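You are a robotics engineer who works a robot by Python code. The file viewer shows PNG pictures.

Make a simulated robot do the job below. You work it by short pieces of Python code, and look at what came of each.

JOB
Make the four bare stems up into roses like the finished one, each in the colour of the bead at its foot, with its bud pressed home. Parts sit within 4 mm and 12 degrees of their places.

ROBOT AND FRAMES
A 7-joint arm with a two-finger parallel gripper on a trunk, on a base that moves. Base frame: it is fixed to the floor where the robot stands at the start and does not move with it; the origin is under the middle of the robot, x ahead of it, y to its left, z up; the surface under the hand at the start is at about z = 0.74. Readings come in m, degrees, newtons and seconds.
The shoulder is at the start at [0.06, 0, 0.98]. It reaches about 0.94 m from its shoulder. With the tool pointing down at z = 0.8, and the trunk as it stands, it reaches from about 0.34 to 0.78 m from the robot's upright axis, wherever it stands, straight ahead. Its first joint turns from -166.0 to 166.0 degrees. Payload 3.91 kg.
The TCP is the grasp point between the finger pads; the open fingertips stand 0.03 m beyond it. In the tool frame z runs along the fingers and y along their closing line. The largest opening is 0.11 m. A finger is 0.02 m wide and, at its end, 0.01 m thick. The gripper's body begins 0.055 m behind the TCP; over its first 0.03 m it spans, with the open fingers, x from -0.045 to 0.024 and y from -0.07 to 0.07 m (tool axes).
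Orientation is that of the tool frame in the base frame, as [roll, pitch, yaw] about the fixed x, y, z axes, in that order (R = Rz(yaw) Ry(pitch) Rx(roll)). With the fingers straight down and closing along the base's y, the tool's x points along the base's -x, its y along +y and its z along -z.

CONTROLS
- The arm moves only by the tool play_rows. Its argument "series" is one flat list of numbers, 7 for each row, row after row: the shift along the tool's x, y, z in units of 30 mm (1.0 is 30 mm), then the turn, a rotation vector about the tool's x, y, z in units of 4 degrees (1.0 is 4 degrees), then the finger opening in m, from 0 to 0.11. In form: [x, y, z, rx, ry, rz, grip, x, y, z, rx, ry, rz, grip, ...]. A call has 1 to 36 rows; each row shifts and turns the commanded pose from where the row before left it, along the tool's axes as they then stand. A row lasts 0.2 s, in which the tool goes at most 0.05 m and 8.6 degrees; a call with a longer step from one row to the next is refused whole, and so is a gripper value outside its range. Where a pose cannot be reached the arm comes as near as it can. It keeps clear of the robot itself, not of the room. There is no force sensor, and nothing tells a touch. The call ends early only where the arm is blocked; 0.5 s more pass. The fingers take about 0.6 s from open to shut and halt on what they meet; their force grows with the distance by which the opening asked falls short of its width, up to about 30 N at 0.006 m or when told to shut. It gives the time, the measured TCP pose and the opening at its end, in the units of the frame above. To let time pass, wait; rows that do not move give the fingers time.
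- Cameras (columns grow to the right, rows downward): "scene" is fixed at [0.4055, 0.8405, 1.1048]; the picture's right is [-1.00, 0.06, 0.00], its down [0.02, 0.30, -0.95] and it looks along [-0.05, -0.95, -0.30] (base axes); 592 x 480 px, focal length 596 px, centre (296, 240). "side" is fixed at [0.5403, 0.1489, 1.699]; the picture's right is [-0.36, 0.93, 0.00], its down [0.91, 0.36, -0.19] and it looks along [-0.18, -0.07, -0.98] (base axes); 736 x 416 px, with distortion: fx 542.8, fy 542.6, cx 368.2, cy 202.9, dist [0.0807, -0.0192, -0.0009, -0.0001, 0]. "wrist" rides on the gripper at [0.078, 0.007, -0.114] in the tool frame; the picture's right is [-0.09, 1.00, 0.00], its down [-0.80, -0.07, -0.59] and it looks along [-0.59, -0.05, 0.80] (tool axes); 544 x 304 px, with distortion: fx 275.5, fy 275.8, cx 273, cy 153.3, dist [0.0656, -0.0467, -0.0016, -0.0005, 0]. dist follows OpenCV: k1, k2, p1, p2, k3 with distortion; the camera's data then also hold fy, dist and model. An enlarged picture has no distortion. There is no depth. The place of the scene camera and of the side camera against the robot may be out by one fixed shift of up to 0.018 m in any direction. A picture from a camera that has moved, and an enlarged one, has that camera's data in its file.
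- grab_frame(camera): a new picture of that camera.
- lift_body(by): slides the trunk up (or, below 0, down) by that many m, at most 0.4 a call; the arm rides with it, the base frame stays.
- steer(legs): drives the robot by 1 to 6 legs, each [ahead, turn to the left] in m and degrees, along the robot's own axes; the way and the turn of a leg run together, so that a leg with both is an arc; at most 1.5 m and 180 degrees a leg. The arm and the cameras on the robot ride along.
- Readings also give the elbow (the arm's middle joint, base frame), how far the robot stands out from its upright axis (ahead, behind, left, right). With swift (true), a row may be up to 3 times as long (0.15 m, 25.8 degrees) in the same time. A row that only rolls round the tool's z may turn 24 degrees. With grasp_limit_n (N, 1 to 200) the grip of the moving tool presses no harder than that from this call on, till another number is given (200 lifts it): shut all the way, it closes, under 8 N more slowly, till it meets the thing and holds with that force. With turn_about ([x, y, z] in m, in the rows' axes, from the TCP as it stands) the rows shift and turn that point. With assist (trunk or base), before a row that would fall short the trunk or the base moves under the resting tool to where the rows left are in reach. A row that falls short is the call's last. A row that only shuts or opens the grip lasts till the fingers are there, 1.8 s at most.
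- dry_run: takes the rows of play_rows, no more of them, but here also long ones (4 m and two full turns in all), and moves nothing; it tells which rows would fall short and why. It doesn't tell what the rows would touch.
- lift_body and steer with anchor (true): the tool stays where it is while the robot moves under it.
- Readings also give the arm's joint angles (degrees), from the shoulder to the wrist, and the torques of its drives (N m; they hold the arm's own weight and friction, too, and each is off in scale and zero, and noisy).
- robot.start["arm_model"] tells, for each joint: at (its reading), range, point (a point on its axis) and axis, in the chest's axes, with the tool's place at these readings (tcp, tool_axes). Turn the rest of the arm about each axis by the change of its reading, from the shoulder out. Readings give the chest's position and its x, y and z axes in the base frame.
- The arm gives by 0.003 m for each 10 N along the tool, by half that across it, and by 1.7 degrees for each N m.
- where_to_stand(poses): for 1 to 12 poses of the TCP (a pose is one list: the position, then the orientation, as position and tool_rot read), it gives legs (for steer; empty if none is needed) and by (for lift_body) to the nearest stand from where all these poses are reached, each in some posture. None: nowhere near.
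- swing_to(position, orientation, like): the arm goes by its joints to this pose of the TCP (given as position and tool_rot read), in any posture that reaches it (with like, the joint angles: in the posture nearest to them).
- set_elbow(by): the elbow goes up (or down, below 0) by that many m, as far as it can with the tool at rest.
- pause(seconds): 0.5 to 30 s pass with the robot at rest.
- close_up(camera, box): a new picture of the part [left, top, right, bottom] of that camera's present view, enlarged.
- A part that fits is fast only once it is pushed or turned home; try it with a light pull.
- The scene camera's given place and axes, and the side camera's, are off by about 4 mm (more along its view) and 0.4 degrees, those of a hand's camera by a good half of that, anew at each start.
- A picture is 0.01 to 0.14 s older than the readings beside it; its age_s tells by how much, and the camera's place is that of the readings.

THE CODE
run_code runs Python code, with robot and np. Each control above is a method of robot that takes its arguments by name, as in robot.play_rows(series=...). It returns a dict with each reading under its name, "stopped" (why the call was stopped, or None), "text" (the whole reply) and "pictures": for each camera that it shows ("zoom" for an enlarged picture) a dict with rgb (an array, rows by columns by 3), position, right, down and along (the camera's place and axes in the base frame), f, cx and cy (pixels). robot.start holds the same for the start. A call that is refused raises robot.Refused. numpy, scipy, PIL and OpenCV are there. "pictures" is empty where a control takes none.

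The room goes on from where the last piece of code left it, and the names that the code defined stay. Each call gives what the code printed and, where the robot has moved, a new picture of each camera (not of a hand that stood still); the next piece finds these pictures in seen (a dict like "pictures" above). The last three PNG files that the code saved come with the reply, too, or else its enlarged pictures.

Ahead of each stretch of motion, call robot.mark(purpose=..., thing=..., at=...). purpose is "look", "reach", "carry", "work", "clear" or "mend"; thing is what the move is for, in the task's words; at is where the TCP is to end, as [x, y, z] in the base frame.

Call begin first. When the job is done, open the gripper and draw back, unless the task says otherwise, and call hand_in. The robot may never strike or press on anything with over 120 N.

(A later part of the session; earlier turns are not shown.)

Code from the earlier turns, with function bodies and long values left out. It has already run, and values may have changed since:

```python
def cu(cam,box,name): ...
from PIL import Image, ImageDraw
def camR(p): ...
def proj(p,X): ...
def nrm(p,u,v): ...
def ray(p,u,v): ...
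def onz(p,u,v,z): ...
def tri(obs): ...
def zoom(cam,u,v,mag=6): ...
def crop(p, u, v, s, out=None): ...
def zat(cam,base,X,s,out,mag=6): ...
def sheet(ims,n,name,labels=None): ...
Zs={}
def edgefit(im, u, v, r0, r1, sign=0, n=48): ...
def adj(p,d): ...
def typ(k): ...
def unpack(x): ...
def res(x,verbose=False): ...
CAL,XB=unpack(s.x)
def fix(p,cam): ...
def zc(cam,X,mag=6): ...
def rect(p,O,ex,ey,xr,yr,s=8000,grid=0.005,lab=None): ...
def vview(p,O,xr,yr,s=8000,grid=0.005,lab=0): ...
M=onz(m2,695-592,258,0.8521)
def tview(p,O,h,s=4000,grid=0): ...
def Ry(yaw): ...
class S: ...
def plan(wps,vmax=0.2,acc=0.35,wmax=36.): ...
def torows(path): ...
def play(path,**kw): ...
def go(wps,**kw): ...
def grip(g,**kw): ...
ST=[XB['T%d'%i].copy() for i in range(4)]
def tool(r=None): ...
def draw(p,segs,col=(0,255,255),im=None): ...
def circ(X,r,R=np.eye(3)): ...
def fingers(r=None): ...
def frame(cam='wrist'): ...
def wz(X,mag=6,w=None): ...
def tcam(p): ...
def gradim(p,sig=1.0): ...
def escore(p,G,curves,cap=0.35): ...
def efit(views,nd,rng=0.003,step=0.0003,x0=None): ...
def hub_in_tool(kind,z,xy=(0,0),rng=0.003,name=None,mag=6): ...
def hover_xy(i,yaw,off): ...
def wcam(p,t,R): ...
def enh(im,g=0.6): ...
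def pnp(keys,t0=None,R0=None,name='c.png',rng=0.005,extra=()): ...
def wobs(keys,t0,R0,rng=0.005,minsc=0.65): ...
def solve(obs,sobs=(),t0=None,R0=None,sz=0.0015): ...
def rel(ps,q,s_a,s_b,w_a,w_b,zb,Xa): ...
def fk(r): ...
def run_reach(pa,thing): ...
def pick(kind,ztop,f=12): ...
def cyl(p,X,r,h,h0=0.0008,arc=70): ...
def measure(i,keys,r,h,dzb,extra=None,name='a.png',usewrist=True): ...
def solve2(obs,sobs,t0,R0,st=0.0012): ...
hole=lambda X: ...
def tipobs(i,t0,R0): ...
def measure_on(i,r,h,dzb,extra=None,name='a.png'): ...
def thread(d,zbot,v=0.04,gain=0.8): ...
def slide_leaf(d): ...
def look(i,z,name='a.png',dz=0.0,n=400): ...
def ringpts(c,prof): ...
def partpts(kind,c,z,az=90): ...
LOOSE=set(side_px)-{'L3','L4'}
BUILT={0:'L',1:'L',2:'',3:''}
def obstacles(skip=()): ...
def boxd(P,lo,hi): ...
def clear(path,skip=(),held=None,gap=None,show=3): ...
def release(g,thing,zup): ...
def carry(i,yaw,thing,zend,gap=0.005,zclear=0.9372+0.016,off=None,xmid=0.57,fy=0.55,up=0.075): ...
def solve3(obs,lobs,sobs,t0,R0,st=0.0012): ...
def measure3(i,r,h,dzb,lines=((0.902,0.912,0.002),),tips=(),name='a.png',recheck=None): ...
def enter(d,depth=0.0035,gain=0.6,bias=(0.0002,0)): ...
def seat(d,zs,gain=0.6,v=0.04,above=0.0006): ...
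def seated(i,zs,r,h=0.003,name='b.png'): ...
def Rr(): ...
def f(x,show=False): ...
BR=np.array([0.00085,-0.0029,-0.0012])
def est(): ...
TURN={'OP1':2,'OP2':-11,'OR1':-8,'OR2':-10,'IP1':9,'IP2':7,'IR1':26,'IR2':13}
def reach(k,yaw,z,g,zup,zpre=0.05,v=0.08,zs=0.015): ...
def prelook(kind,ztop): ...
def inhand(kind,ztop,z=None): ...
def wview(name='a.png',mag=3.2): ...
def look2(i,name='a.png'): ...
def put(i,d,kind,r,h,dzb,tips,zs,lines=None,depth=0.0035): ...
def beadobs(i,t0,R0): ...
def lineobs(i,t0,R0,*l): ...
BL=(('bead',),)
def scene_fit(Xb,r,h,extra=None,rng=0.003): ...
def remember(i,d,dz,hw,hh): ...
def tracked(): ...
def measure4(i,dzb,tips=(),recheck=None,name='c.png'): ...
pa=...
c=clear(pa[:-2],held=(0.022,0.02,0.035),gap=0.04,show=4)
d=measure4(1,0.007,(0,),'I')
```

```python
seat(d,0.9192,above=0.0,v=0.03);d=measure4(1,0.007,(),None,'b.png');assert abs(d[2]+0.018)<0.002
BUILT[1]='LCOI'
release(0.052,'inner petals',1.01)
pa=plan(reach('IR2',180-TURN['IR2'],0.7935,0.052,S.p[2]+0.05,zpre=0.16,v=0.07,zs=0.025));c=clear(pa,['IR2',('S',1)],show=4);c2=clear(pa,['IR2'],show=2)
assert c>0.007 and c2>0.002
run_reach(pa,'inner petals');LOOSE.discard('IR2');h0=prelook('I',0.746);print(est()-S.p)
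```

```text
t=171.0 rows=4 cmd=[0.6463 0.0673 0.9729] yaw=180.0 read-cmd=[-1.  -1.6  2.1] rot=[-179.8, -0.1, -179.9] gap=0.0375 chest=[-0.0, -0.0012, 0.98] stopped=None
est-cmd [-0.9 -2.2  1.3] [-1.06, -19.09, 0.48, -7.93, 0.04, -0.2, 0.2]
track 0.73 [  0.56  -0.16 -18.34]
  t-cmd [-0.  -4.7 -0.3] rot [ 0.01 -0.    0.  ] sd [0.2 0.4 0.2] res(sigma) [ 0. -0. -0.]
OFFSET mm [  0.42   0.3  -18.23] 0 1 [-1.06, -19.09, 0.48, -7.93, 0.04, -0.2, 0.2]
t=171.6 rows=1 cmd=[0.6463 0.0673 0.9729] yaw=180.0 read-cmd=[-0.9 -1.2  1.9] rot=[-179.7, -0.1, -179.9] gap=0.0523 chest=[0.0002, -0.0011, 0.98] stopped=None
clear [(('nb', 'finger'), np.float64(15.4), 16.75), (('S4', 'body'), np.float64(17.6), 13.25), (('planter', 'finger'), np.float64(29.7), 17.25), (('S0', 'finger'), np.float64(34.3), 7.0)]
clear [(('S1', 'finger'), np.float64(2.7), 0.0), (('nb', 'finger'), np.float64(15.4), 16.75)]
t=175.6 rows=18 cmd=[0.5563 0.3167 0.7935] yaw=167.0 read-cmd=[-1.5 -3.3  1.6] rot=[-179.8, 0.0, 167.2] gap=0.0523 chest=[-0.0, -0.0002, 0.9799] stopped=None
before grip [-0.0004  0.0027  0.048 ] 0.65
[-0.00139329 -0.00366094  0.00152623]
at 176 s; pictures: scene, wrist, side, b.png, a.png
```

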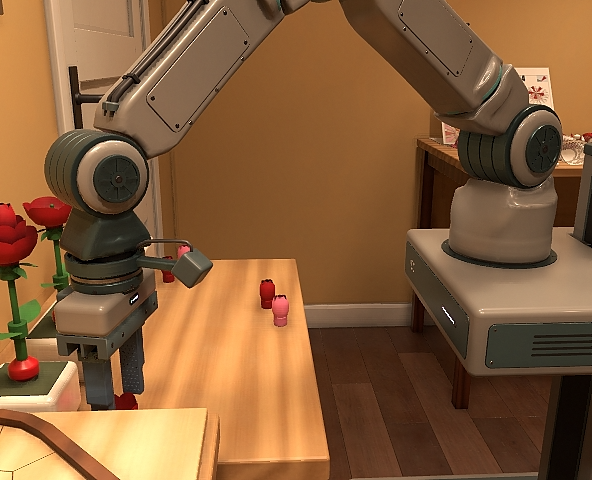

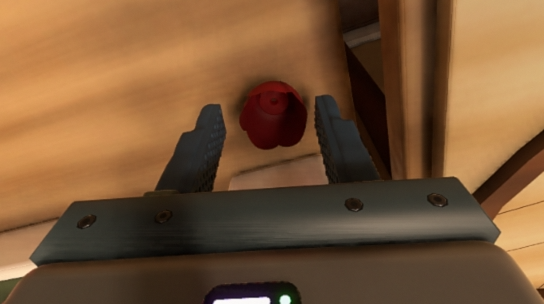

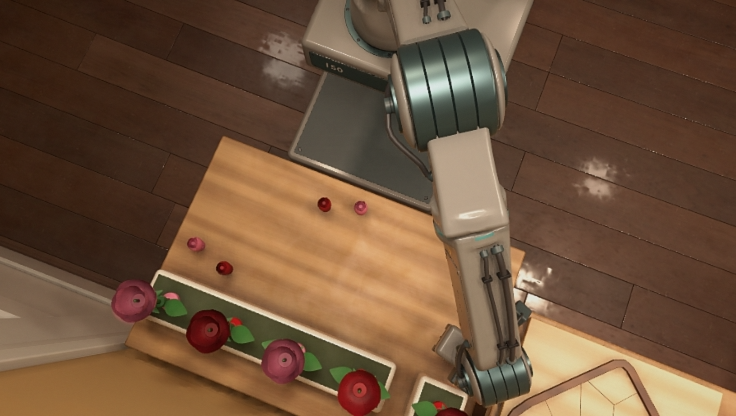

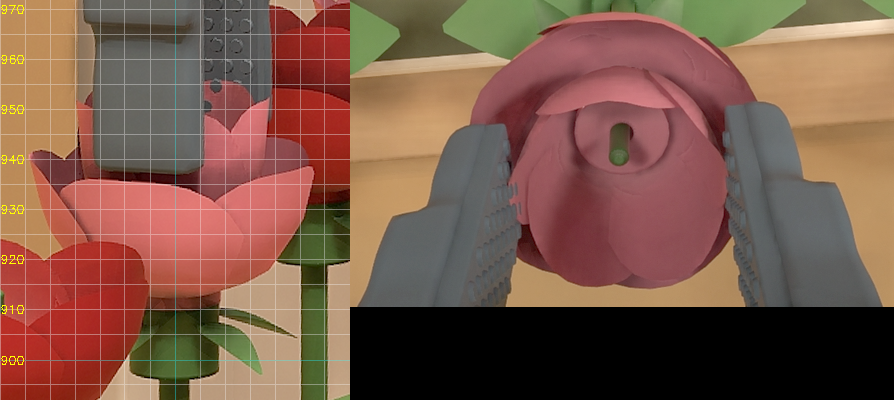

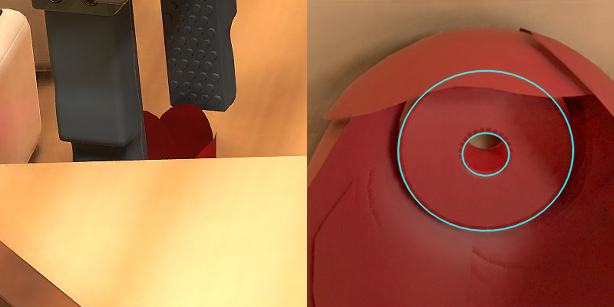

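```python
p=S.p+Ry(S.yaw)@[0,0.0026,0]
play([np.r_[p,S.yaw,0.047],np.r_[p,S.yaw,0.045]]);grip(0.0,grasp_limit_n=9)
inhand('I',0.746,z=(est()[2]-0.001)*0.7+(S.p[2]-0.0005)*0.3);assert 0.036<S.r['finger_gap']<0.043
pa=carry(0,180,'inner petals',0.9192+S.zb,gap=0.0055,zclear=0.957,off=np.array([-0.0003,0.0046]),xmid=0.557,fy=0.7,up=0.085);c=clear(pa[:-2],held=(0.022,0.02,0.035),gap=0.04,show=4);assert c>0.006
play(pa)
d=measure3(0,0.0095,0.0025,0.007,lines=BL,tips=(1,),recheck='I')
```

```text
t=176.3 rows=2 cmd=[0.5569 0.3192 0.7935] yaw=167.0 read-cmd=[-0.8 -2.3  1.4] rot=[-179.8, 0.1, 167.1] gap=0.0472 chest=[0.0001, -0.0002, 0.9798] stopped=None
t=177.3 rows=1 cmd=[0.5569 0.3192 0.7935] yaw=167.0 read-cmd=[-0.6 -1.9  1.2] rot=[-179.8, 0.0, 167.1] gap=0.038 chest=[0.0001, -0.0002, 0.9798] stopped=None
in hand [-0.0008 -0.0003  0.0473] 0.65 zb 0.0543
clear [(('S4', 'body'), np.float64(15.8), 4.25), (('nb', 'finger'), np.float64(18.7), 0.0), (('S0', 'held'), np.float64(19.4), 12.0), (('planter', 'held'), np.float64(22.6), 0.0)]
t=180.6 rows=14 cmd=[0.6467 0.1747 0.998 ] yaw=180.0 read-cmd=[-2.1 -1.8  0.5] rot=[-180.0, 0.0, 179.9] gap=0.038 chest=[0.0001, -0.0002, 0.9798] stopped=None
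shift in hand [0.03 0.12 0.  ] 0.75
by readings [-1.41 -0.11  5.99] scene score 0.73
  t-cmd [-0.6 -4.6  0. ] rot [-0.02  0.01 -0.01] sd [0.2 0.4 0.2] res(sigma) [ 0.9 -0.5 -0.2  0.1  0.3]
OFFSET mm [-0.93  0.06  6.47]  t-est [ 1.3 -2.7 -0.7]
at 181 s; pictures: scene, wrist, side, a.png
```

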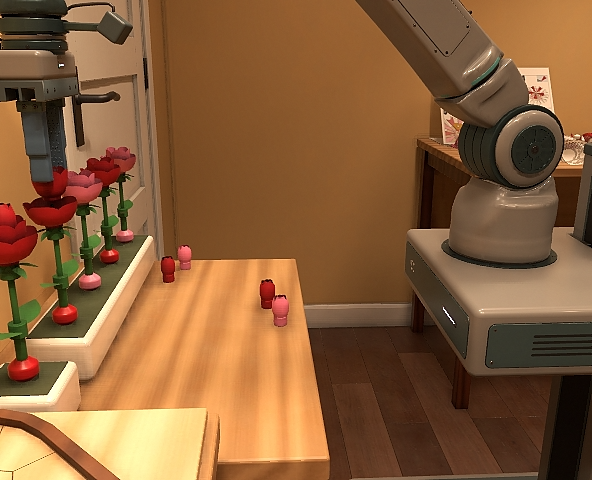

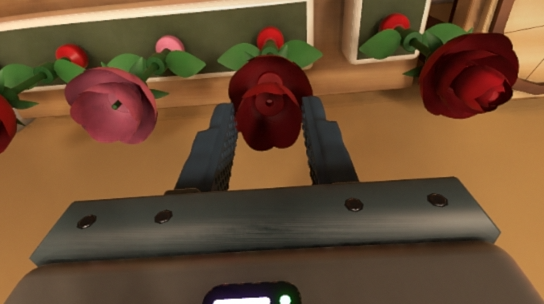

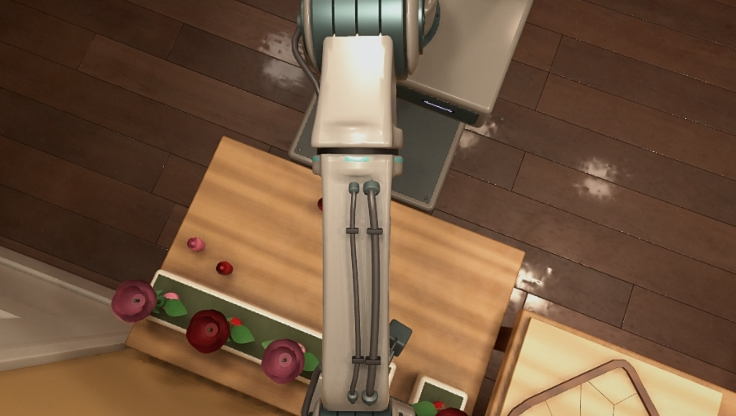

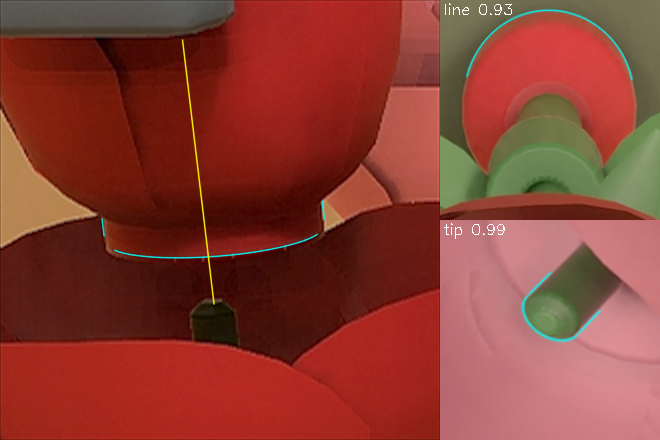

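```python
remember(0,d,0.028,0.023,0.006)
enter(d,depth=0.003,gain=0.7,bias=(0.0001,0))
d=measure4(0,0.007,(1,),'I')
```

```text
t=181.8 rows=4 cmd=[0.6474 0.1747 0.9886] yaw=180.0 read-cmd=[-1.5 -2.   1.1] rot=[-180.0, 0.0, 179.9] gap=0.038 chest=[0.0001, -0.0003, 0.9798] stopped=None
shift in hand [0.   0.07 0.  ] 0.76
track 0.85 [-0.03  0.07 -3.49]
  t-cmd [-0.4 -5.  -0.6] rot [-0.02  0.01 -0.02] sd [0.2 0.4 0.2] res(sigma) [ 1.3 -0.8 -0.3  0.2  0.4]
OFFSET mm [ 0.11 -0.37 -3.66] 1 1 [0.32, -21.3, 0.24, -7.57, -0.08, -0.12, 0.17]
at 182 s; pictures: scene, wrist, side, c.png
```

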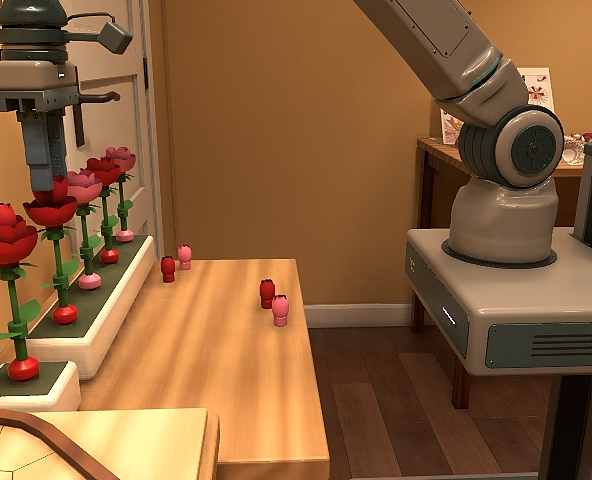

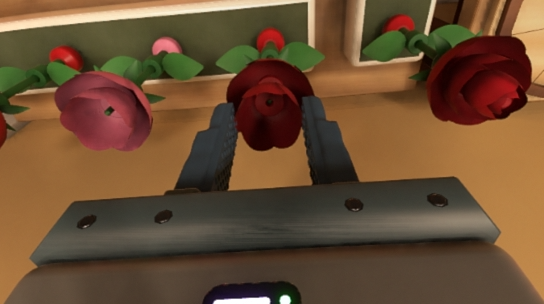

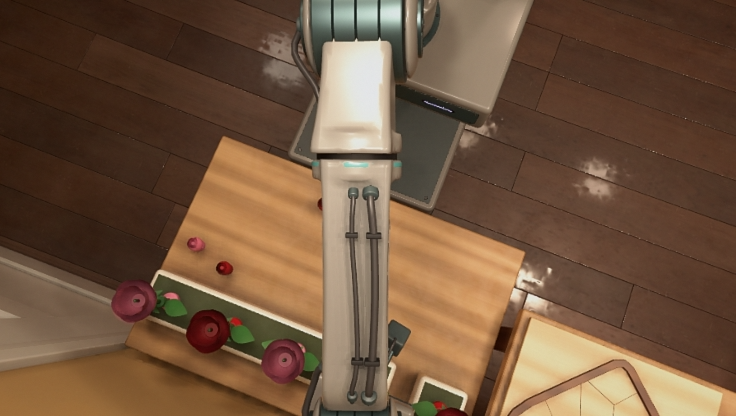

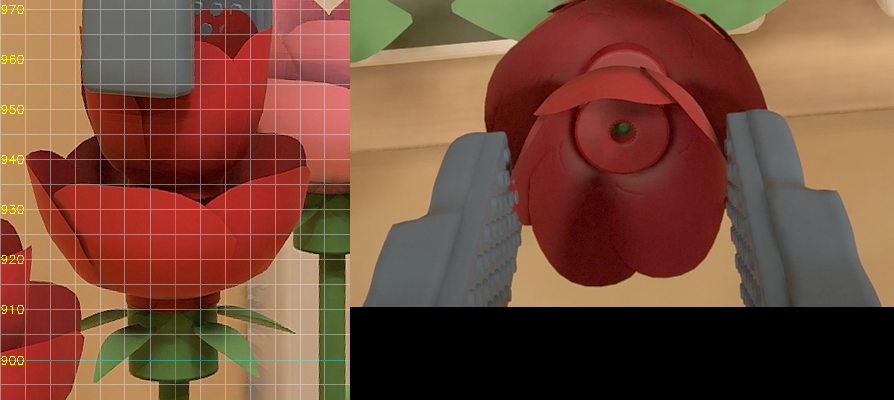

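```python
tM2,RM2=est()+BR,Rr()
w=wcam(frame(),tM2,RM2);qm2=wcam(zoom('wrist',*proj(w,[*M[:2],0.96]),5),tM2,RM2)
seat(d,0.9192,above=0.0,v=0.03);d=measure4(0,0.007,(),None,'c.png');assert abs(d[2]+0.018)<0.002
BUILT[0]='LCOI'
release(0.052,'inner petals',1.01)
ims=[];labs=[]
for k in('BR2','BP2','BR1','BP1','M'):
    O=np.r_[XB[k][:2],0.739] if k!='M' else np.r_[M[:2],0.9262];p=zc('scene',O+[0,0,.025]);ims.append(enh(vview(p,O,(-.015,.015),(-0.005,.047),s=9000,lab=0),.7))
    dd=p['position']-O;labs.append('%s az %.1f el %.0f'%(k,np.degrees(np.arctan2(dd[1],dd[0])),np.degrees(np.arctan2(dd[2]-.035,np.hypot(*dd[:2])))))
sheet(ims,5,'a.png',labs)
ims=[]
for k in('BR2','BP2','BR1','BP1'):
    O=np.r_[XB[k][:2],0.7775];ims.append(enh(tview(zc('side',O) if k!='BR2' else adj(Zs[k],CAL['side']),O,0.015,s=9000,grid=0.005),.55))
ims.append(enh(tview(qm2,np.r_[M[:2],0.9647],0.015,s=9000,grid=0.005),.55))
sheet(ims,5,'b.png',['BR2','BP2','BR1','BP1','M'])
```

```text
t=182.9 rows=4 cmd=[0.6474 0.1749 0.9742] yaw=180.0 read-cmd=[-1.8 -1.7  1.4] rot=[-180.0, -0.1, 179.9] gap=0.038 chest=[0.0001, -0.0002, 0.9798] stopped=None
est-cmd [-1.6 -1.8  1.1] [0.01, -21.03, 0.11, -7.61, -0.11, -0.1, 0.22]
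track 0.59 [ -0.31   0.22 -18.09]
  t-cmd [-0.6 -4.5 -0.7] rot [ 0. -0.  0.] sd [0.2 0.4 0.2] res(sigma) [-0.   0.  -0.1]
OFFSET mm [ -0.33   0.25 -18.07] 0 1 [0.01, -21.03, 0.11, -7.61, -0.11, -0.1, 0.22]
t=183.5 rows=1 cmd=[0.6474 0.1749 0.9742] yaw=180.0 read-cmd=[-1.7 -1.5  1.9] rot=[-180.0, -0.1, 179.9] gap=0.0517 chest=[0.0001, -0.0003, 0.9798] stopped=None
at 184 s; pictures: scene, wrist, side, c.png, a.png, b.png
```

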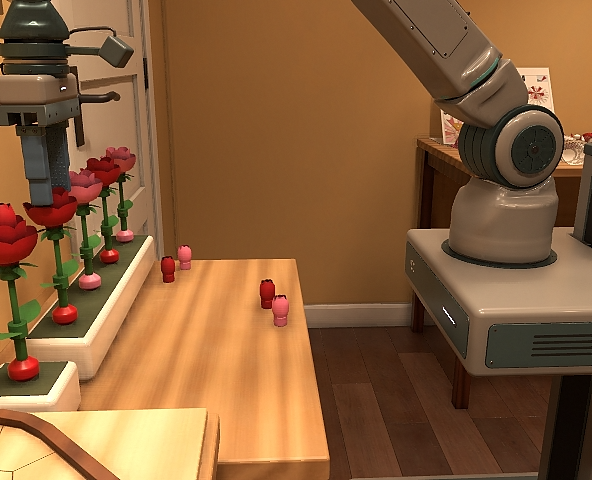

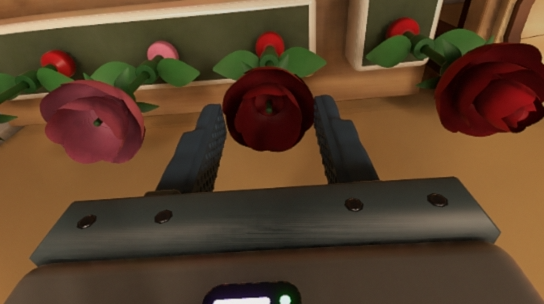

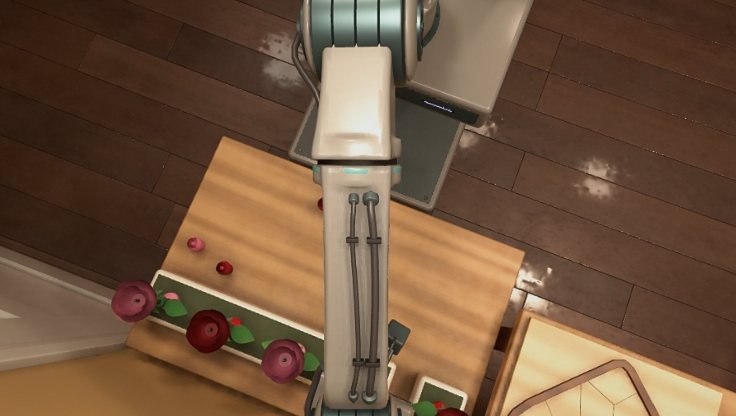

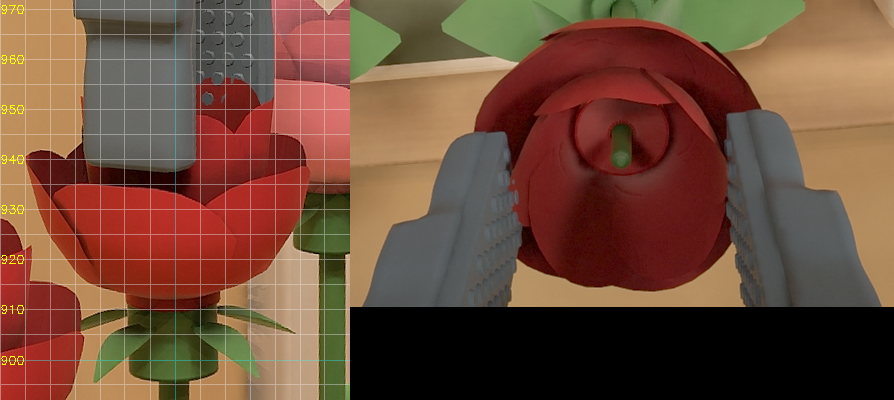

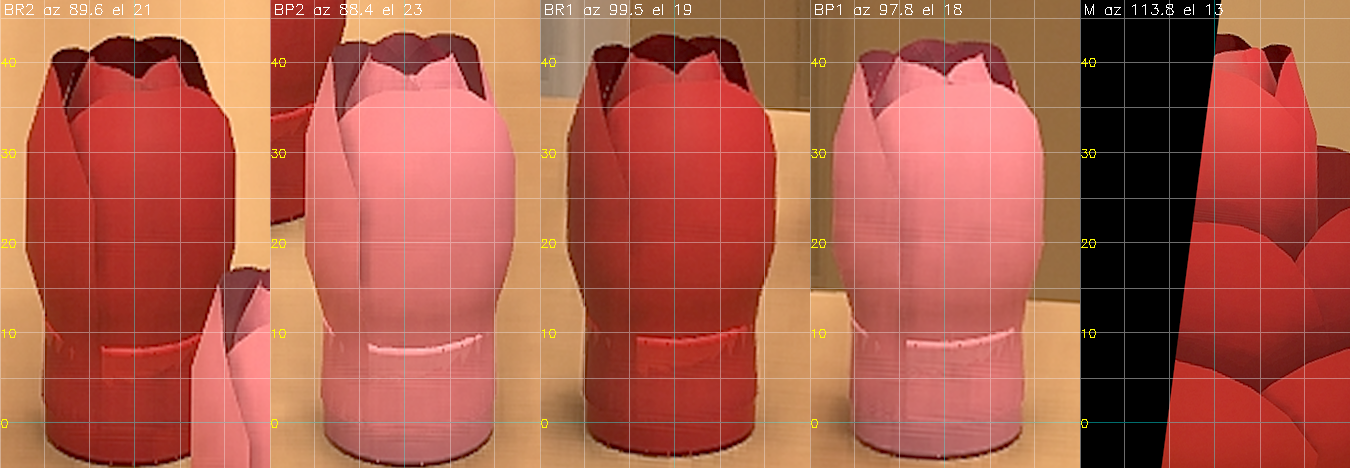

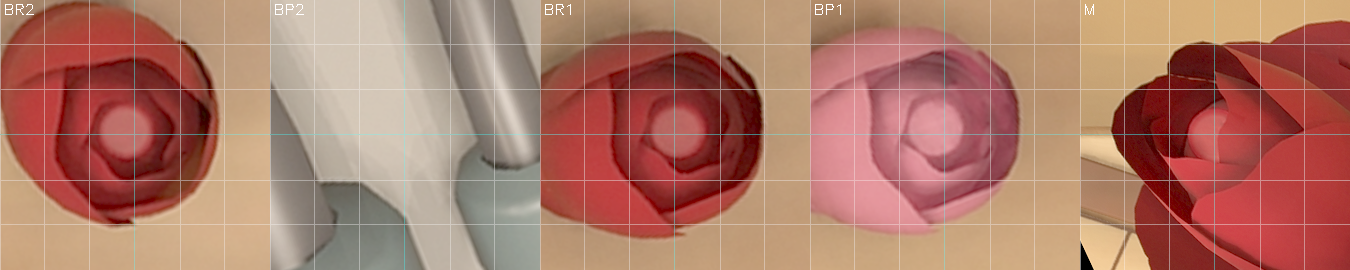

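```python
TURN.update(BR2=-4,BP2=-2,BR1=-11,BP1=-14);OFF=np.array([0.0003,0.0046])
for k,dx in dict(BR2=0.0006,BP2=-0.0004,BR1=0.0005,BP1=0.0009).items(): XB[k][0]+=dx
ZT=0.7385
def budlook(k,name='a.png'):
    O=np.r_[XB[k][:2],ZT];p=zc('scene',O+[0,0,.03]);a=enh(vview(p,O,(-.025,.025),(-0.006,.05),s=7000,lab=0),.7)
    w=tcam(frame());q=tcam(zoom('wrist',*proj(w,[0,0,0.04]),5));b=np.zeros((a.shape[0],544,3),np.uint8)
    z=est()[2]+BR[2]-ZT;b[:307]=draw(q,[circ([0,-.0003,z],0.0095),circ([0,-.0003,z-0.0369],0.0027)],im=enh(q['rgb']))
    Image.fromarray(np.hstack([a,b])).save(name);print('TCP above table',round(z,4),'est-cmd',((est()-S.p)*1000).round(1))
pa=plan(reach('BR2',180-TURN['BR2'],0.7993,0.036,S.p[2]+0.055,zpre=0.05,v=0.06,zs=0.02));c=clear(pa,['BR2',('S',0)],show=4);c2=clear(pa,['BR2'],show=2)
assert c>0.007 and c2>0.002
run_reach(pa,'bud');LOOSE.discard('BR2');budlook('BR2')
```

```text
clear [(('BP2', 'finger'), np.float64(22.8), 16.0), (('S1', 'finger'), np.float64(38.4), 5.25), (('S4', 'finger'), np.float64(62.0), 0.0), (('BP2', 'body'), np.float64(73.3), 16.0)]
clear [(('S0', 'finger'), np.float64(4.0), 0.0), (('BP2', 'finger'), np.float64(22.8), 16.0)]
t=187.2 rows=16 cmd=[0.4082 0.0106 0.7993] yaw=184.0 read-cmd=[-0.7 -3.8  1.4] rot=[179.9, -0.2, -176.2] gap=0.0365 chest=[-0.0001, -0.0003, 0.9797] stopped=None
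TCP above table 0.0609 est-cmd [-0.9 -3.4  1.3]
at 187 s; pictures: scene, wrist, side, a.png
```

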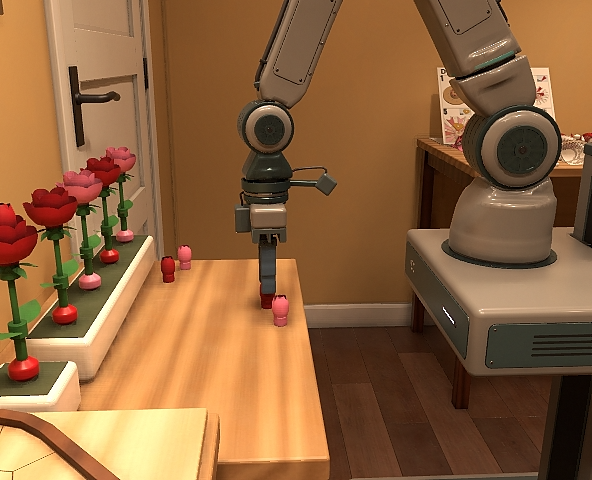

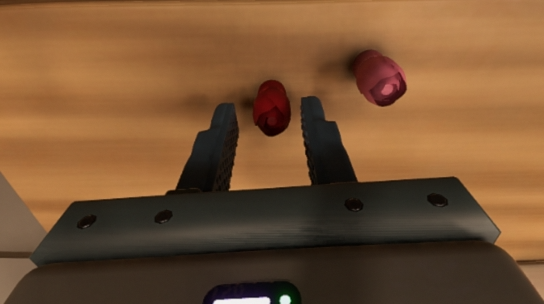

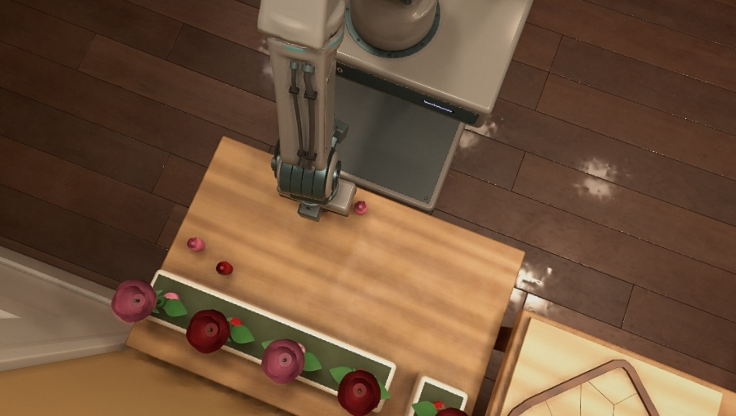

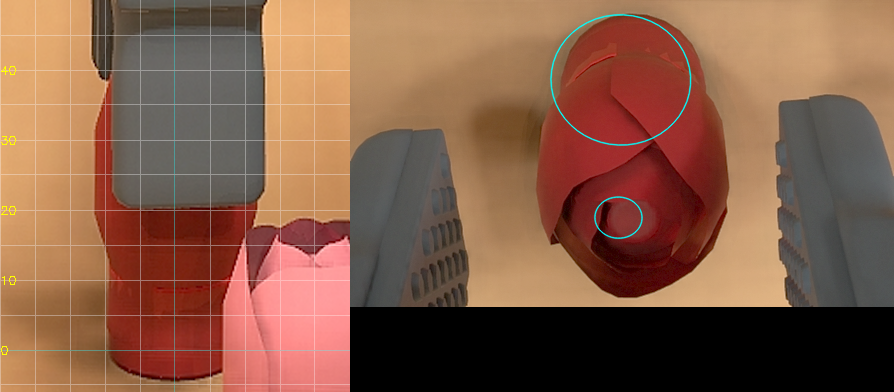

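```python
def bud_in_tool(zb,xy=(0,0),rng=0.003):
    w=tcam(frame());q=tcam(zoom('wrist',*proj(w,[0,0,zb-0.018]),5))
    a=np.radians(np.linspace(-80,80,40))
    fb=lambda x:[np.stack([x[0]+.0094*np.cos(a),x[1]+.0094*np.sin(a),0*a+zb-0.0004],1)]
    xb,s1=efit([(q,fb)],2,rng,x0=xy)
    ft=lambda x:[circ([x[0],x[1],zb-0.0369],0.0027)]
    xt,s2=efit([(q,ft)],2,0.002,step=0.0002,x0=xb)
    print('bud foot',(xb*1000).round(2),round(s1,2),'knob',(xt*1000).round(2),round(s2,2))
    return np.r_[xb,zb],np.r_[xt,zb-0.0369],draw(q,fb(xb)+ft(xt),im=enh(q['rgb']))
def budgrip():
    zb=est()[2]+BR[2]-ZT
    hb,ht,im=bud_in_tool(zb,rng=0.004)
    if abs(hb[1]+0.0003)>0.001:
        p=S.p+Ry(S.yaw)@[0,0.8*(hb[1]+0.0003),0];play([np.r_[p,S.yaw,0.032],np.r_[p,S.yaw,0.029]])
    grip(0.0,grasp_limit_n=30)
    S.zb=(est()[2]+BR[2]-ZT+zb)/2;S.h,S.k,S.im=bud_in_tool(S.zb);print('zb',round(S.zb,4))
budgrip()
O=np.r_[XB['BR2'][:2],ZT];p=zc('scene',O+[0,0,.03]);a=enh(vview(p,O,(-.025,.025),(-0.006,.05),s=7000,lab=0),.7)
Image.fromarray(np.hstack([a,np.pad(S.im,((0,a.shape[0]-307),(0,0),(0,0)))])).save('a.png')
```

```text
bud foot [0.26 1.34] 0.98 knob [-0.29  1.2 ] 0.63
t=187.7 rows=2 cmd=[0.4081 0.012  0.7993] yaw=184.0 read-cmd=[-1.4 -2.5  0.8] rot=[179.9, -0.2, -176.2] gap=0.031 chest=[0.0001, -0.0003, 0.9796] stopped=None
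t=188.3 rows=1 cmd=[0.4081 0.012  0.7993] yaw=184.0 read-cmd=[-1.4 -2.5  0.8] rot=[179.9, -0.2, -176.2] gap=0.0216 chest=[-0.0, -0.0003, 0.9797] stopped=None
bud foot [ 0.28 -0.85] 0.97 knob [-0.47 -0.58] 0.62
zb 0.0606
at 188 s; pictures: scene, wrist, side, a.png
```

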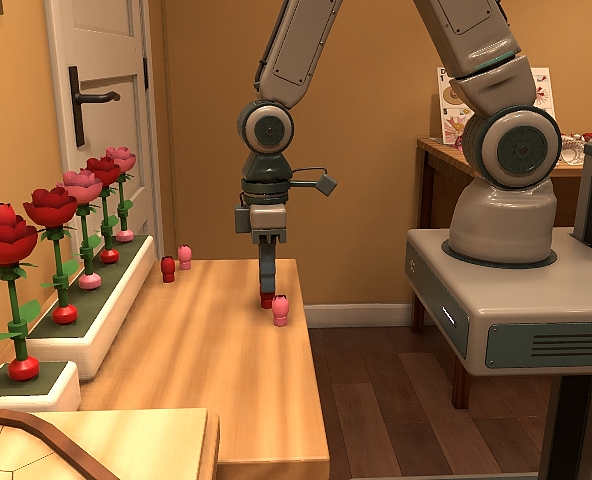

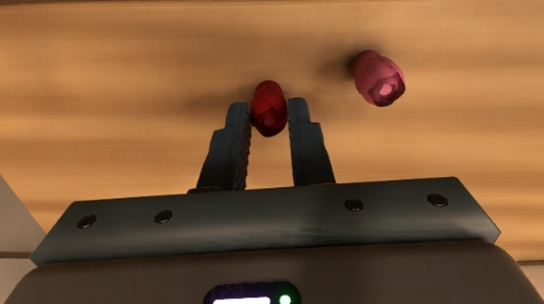

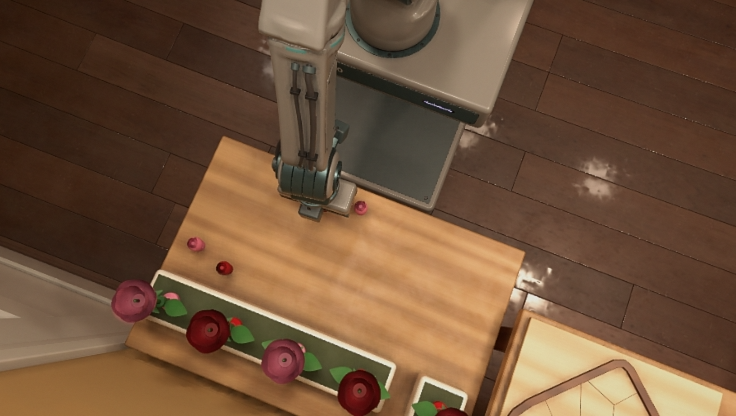

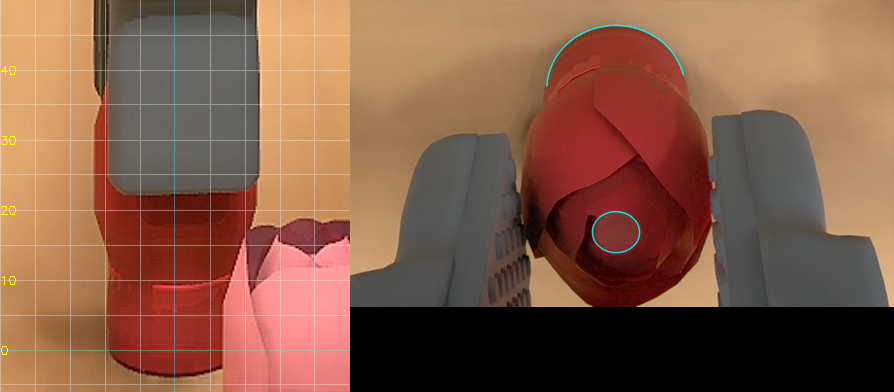

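```python
def budmeasure(i,tips=(),name='a.png'):
    hb,ht,im=bud_in_tool(S.zb,xy=S.h[:2],rng=0.0015);print('shift',((hb-S.h)*1000).round(2),((ht-S.k)*1000).round(2));S.h,S.k=hb,ht
    d=measure3(i,0.0095,0.008,0.0,lines=BL,tips=tips,name=name);return d
pa=carry(0,180,'bud',0.9265+S.zb,gap=0.0235,zclear=0.970,off=np.array([0.0003,0.0049]),xmid=0.57,fy=0.7,up=0.085);c=clear(pa[:-2],held=(0.012,0.012,0.04),gap=0.022,show=4);assert c>0.006
play(pa)
d=budmeasure(0,(1,))
O=ST[0]+d;Image.fromarray(enh(vview(zc('scene',O+[0,0,.02]),O,(-.025,.025),(-0.012,.045),s=7000,lab=0),.7)).save('b.png')
```

```text
clear [(('S0', 'held'), np.float64(17.8), 12.5), (('BP2', 'finger'), np.float64(27.9), 0.0), (('BP2', 'held'), np.float64(37.6), 0.0), (('S0', 'finger'), np.float64(48.4), 12.5)]
t=191.8 rows=15 cmd=[0.6484 0.1756 1.0223] yaw=180.0 read-cmd=[-2.7 -1.5 -1.7] rot=[179.9, -0.1, 179.9] gap=0.0216 chest=[-0.0, -0.0002, 0.9797] stopped=None
bud foot [ 0.23 -0.88] 0.9 knob [-0.6  -0.05] 0.66
shift [-0.05 -0.03  0.  ] [-0.12  0.53  0.  ]
by readings [-1.04  0.05 21.92] scene score 0.91
  t-cmd [-0.7 -5.  -2.3] rot [-0.05  0.01  0.  ] sd [0.2 0.5 0.2] res(sigma) [ 1.2 -0.3 -0.3  0.1  0.3]
OFFSET mm [-0.45 -0.07 22.17]  t-est [ 1.5 -3.  -1. ]
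at 192 s; pictures: scene, wrist, side, a.png, b.png
```

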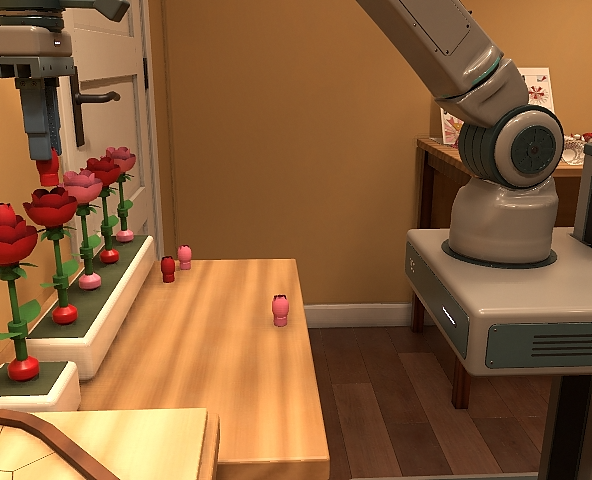

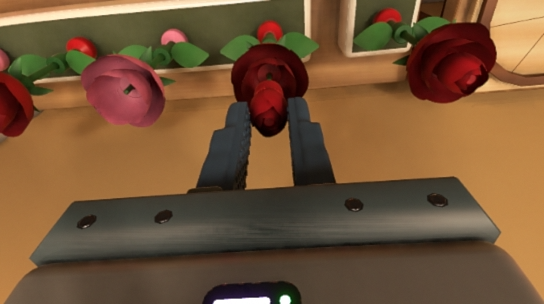

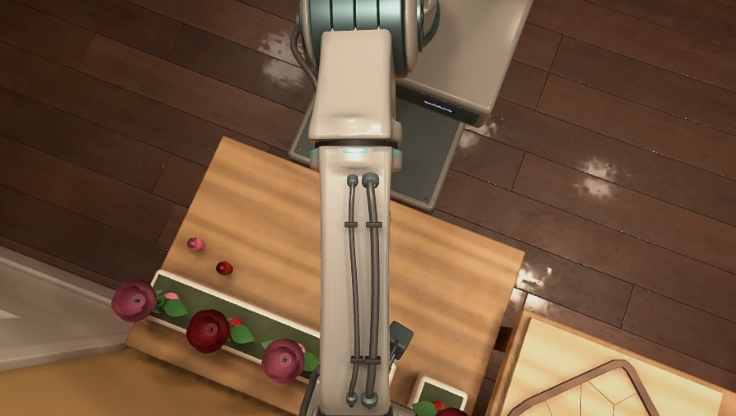

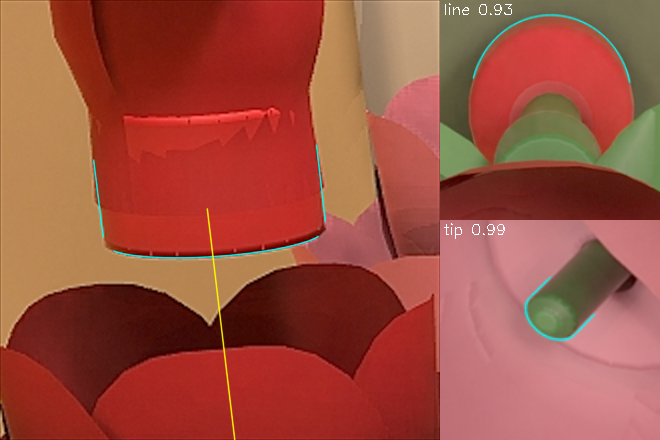

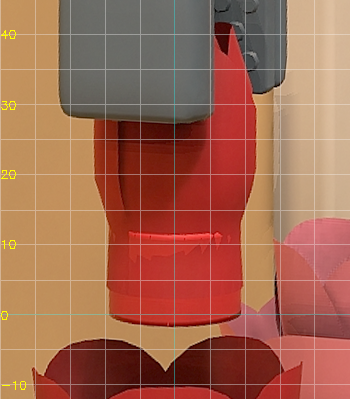

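```python
remember(0,d,0.035,0.02,0.009)
def lower(d,to=0.003,gain=0.7):
    xy=S.p[:2]-gain*d[:2];go([dict(p=[*xy,S.p[2]-0.006],r=0.003,v=0.04),dict(p=[*xy,S.p[2]-d[2]+to],v=0.04)])
def look3(i,name='c.png'):
    O=np.r_[ST[i][:2],0.9]
    a=enh(vview(zc('scene',O+[0,0,.06],6),O,(-.025,.025),(0.035,.085),s=8000,lab=0.9),.7)
    w=tcam(frame());q=tcam(zoom('wrist',*proj(w,[0,0,S.zb-0.018]),5));b=np.zeros((400,544,3),np.uint8)
    b[:307]=draw(q,[circ(S.k,0.0027),circ(S.h,0.0094)[np.r_[38:48,0:11]]],im=enh(q['rgb']))
    Image.fromarray(np.hstack([a[:400],b])).save(name)
def measure5(i,tips=(),name='c.png'):
    R0=Rr();t0=est()+BR;ps,uv,sc,X=tracked();print('track',round(sc,2),((X-ST[i])*1000).round(2))
    o,s1,im=beadobs(i,t0,R0);lobs=[o] if s1>0.7 else [];obs=[]
    for j in tips:
        o,s2,im=tipobs(j,t0,R0)
        if s2>0.8: obs.append(o)
    t,R=solve3(obs,lobs,[(ps,S.h,uv)],t0,R0);d=t+R@S.h-ST[i];print('OFFSET mm',(d*1000).round(2),len(obs),len(lobs),'torques',S.r['joint torques']);look3(i,name);return d
lower(d);d=measure5(0,(1,))
```

```text
t=192.8 rows=3 cmd=[0.6487 0.1756 1.0032] yaw=180.0 read-cmd=[-2.  -2.4  0.8] rot=[180.0, -0.1, 179.9] gap=0.0216 chest=[0.0001, -0.0003, 0.9797] stopped=None
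track 0.8 [-0.46 -0.14  4.26]
  t-cmd [-0.8 -5.6 -1.2] rot [-0.03  0.01 -0.01] sd [0.2 0.4 0.2] res(sigma) [ 1.3 -0.6 -0.3  0.2  0.3]
OFFSET mm [-0.31 -0.61  4.11] 1 1 torques [0.3, -21.16, 0.29, -7.68, -0.05, -0.08, 0.13]
at 193 s; pictures: scene, wrist, side, c.png
```

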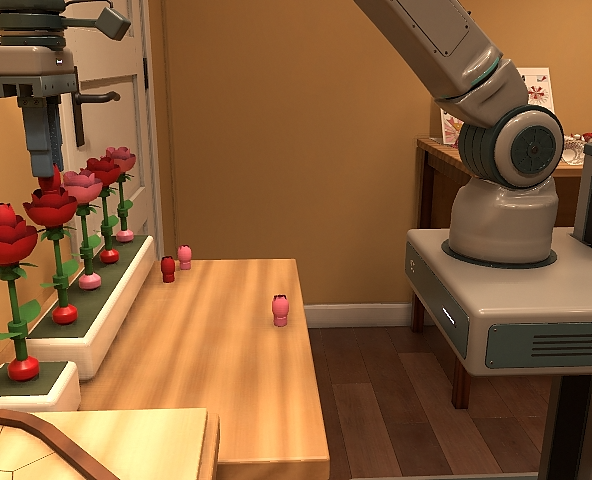

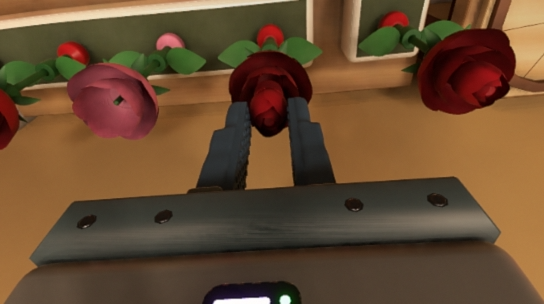

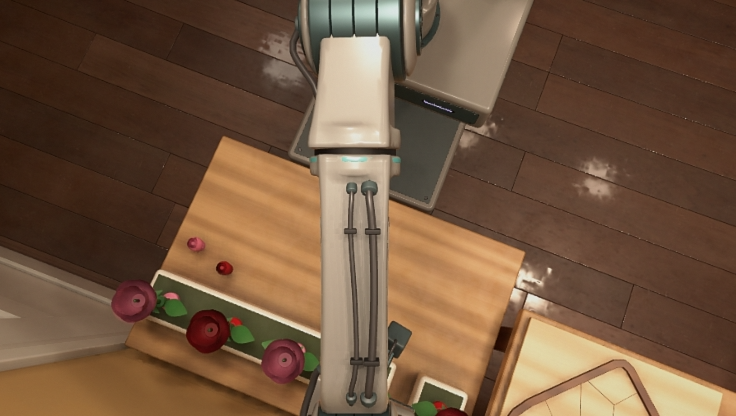

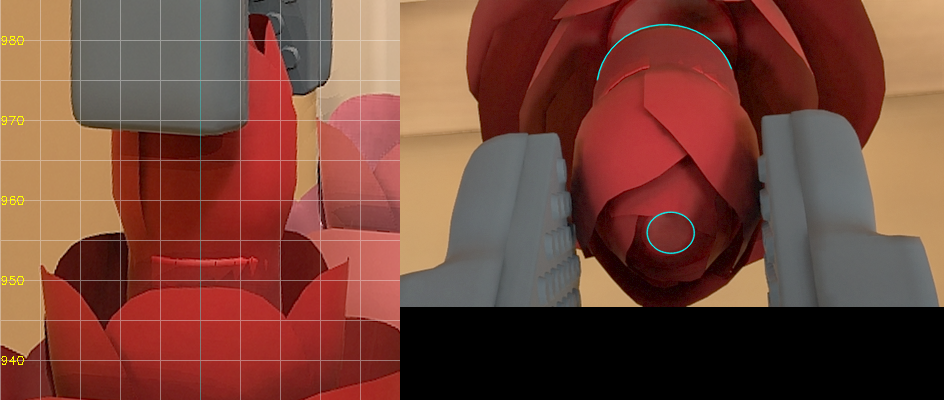

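```python
remember(0,d,0.035,0.02,0.009)
enter(d,depth=0.004,gain=0.75,bias=(0.0001,0));d=measure5(0,(1,))
```

```text
t=193.5 rows=3 cmd=[0.649  0.1761 0.9951] yaw=180.0 read-cmd=[-1.1 -1.2  2. ] rot=[180.0, -0.1, 179.9] gap=0.0216 chest=[-0.0001, -0.0003, 0.9797] stopped=None
track 0.87 [ 1.01  0.2  -1.72]
  t-cmd [-0.1 -4.7  1.2] rot [-0.02  0.01 -0.03] sd [0.2 0.4 0.2] res(sigma) [ 1.3 -0.9 -0.3  0.2  0.4]
OFFSET mm [ 0.79  0.74 -1.64] 1 1 torques [0.33, -18.7, -0.03, -6.77, -0.17, -0.34, 0.12]
at 194 s; pictures: scene, wrist, side, c.png
```

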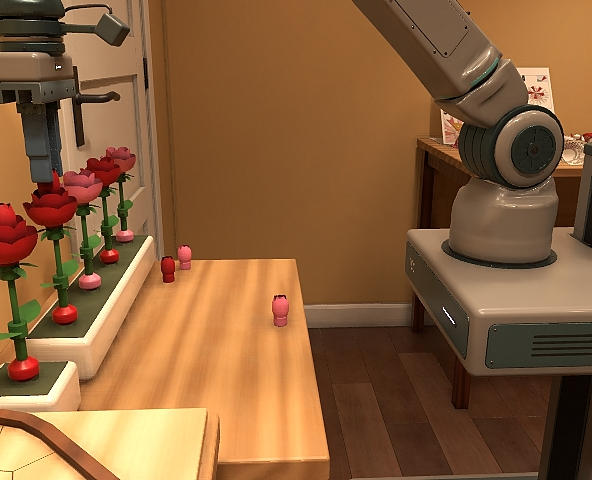

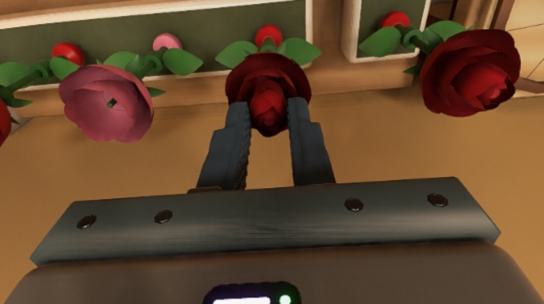

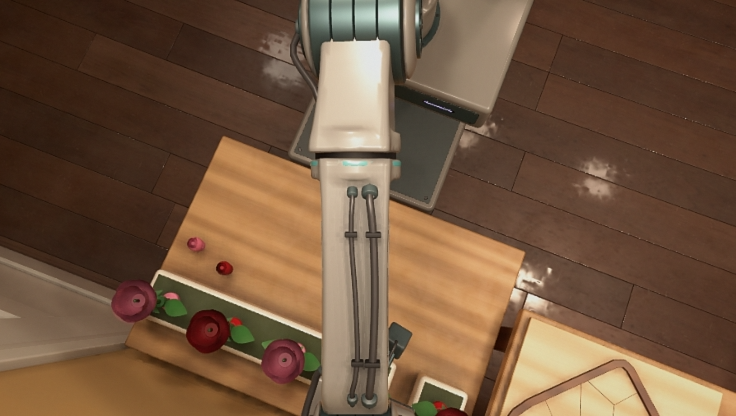

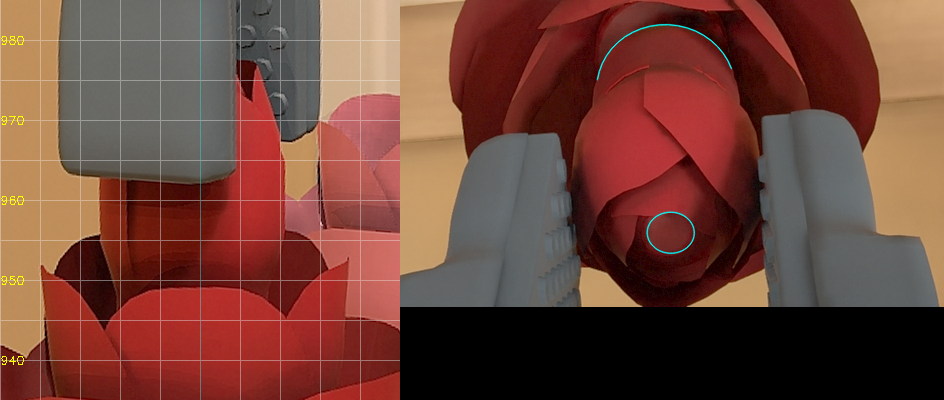

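```python
s_=np.r_[-0.75*d[:2],0]
go([dict(p=S.p+s_,r=0.0003,v=0.01),dict(p=S.p+s_+[0,0,-0.0025],v=0.01)]);d=measure5(0,(1,))
```

```text
t=194.1 rows=2 cmd=[0.6484 0.1755 0.9926] yaw=180.0 read-cmd=[-1.6 -2.3  0.1] rot=[179.9, 0.0, 179.9] gap=0.0216 chest=[-0.0, -0.0003, 0.9796] stopped=None
track 0.79 [ 0.1  -0.47 -5.43]
  t-cmd [-0.3 -5.3 -0.2] rot [-0.03  0.01 -0.04] sd [0.2 0.4 0.2] res(sigma) [ 1.6 -1.6 -0.3  0.3  0.5]
OFFSET mm [ 0.02 -0.34 -5.47] 1 1 torques [-0.53, -20.11, 0.24, -7.77, -0.18, -0.01, 0.19]
at 194 s; pictures: scene, wrist, side, c.png
```

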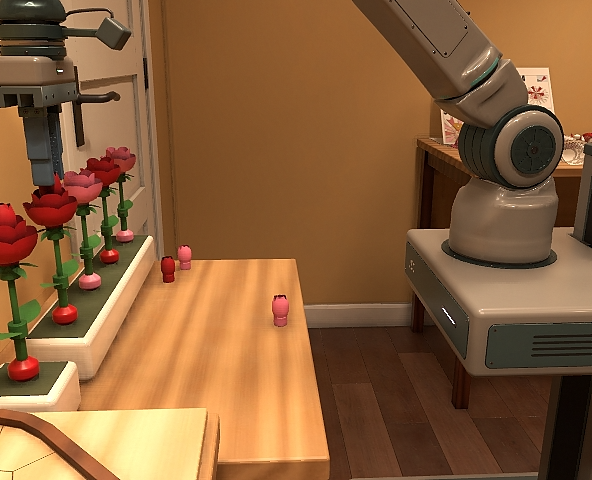

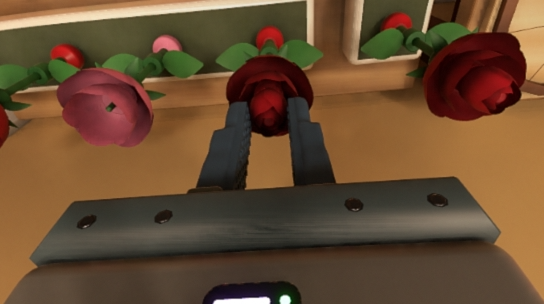

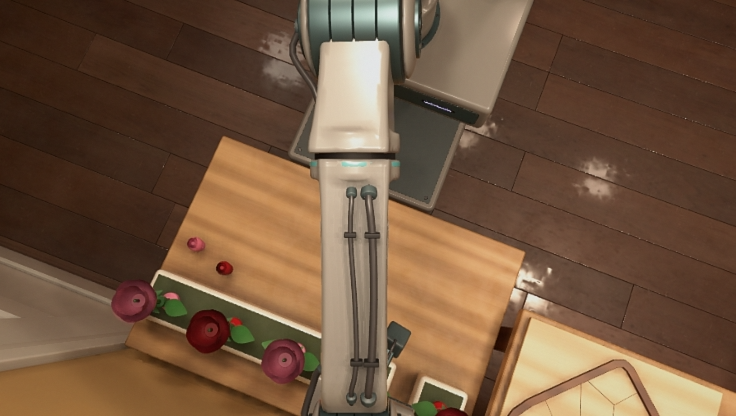

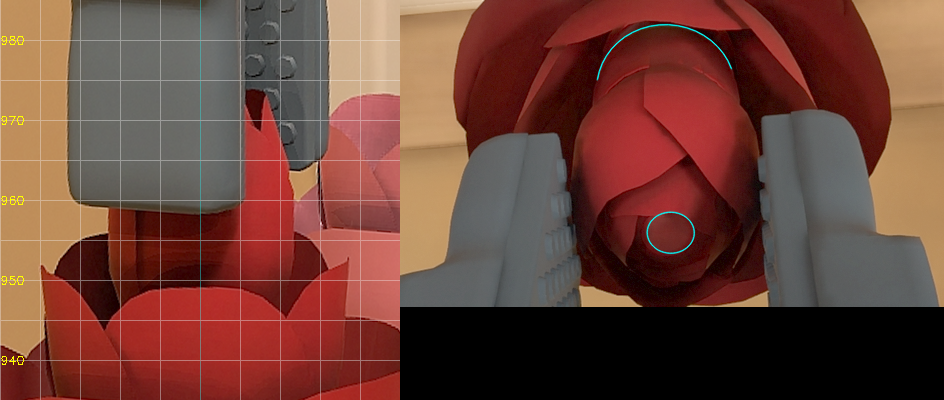

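```python
remember(0,d,0.035,0.02,0.007)
S.ez=(ST[0][2]+d[2])-S.p[2]   # foot height minus commanded z, unloaded
robot.mark(purpose='work',thing='bud',at=[float(S.p[0]),float(S.p[1]),float(0.9265-S.ez)])
go([dict(p=[S.p[0],S.p[1]+0.0001,0.9265-0.003-S.ez],v=0.012)]);d=measure5(0,())
print('lag mm',round((ST[0][2]+d[2]-S.ez-S.p[2])*1000,1))
```

```text
t=195.1 rows=4 cmd=[0.6484 0.1756 0.9843] yaw=180.0 read-cmd=[-1.9 -2.1  4.8] rot=[179.8, 0.2, 179.8] gap=0.0216 chest=[-0.0001, -0.0005, 0.9798] stopped=None
track 0.74 [  0.16  -0.19 -10.6 ]
  t-cmd [-0.4 -5.6  2.9] rot [-0.01 -0.    0.  ] sd [0.2 0.4 0.2] res(sigma) [-0.  0. -0.]
OFFSET mm [  0.23  -0.41 -10.66] 0 1 torques [-0.69, -17.02, 0.63, -4.62, 0.18, 0.5, 0.2]
lag mm 3.1
at 195 s; pictures: scene, wrist, side, c.png
```

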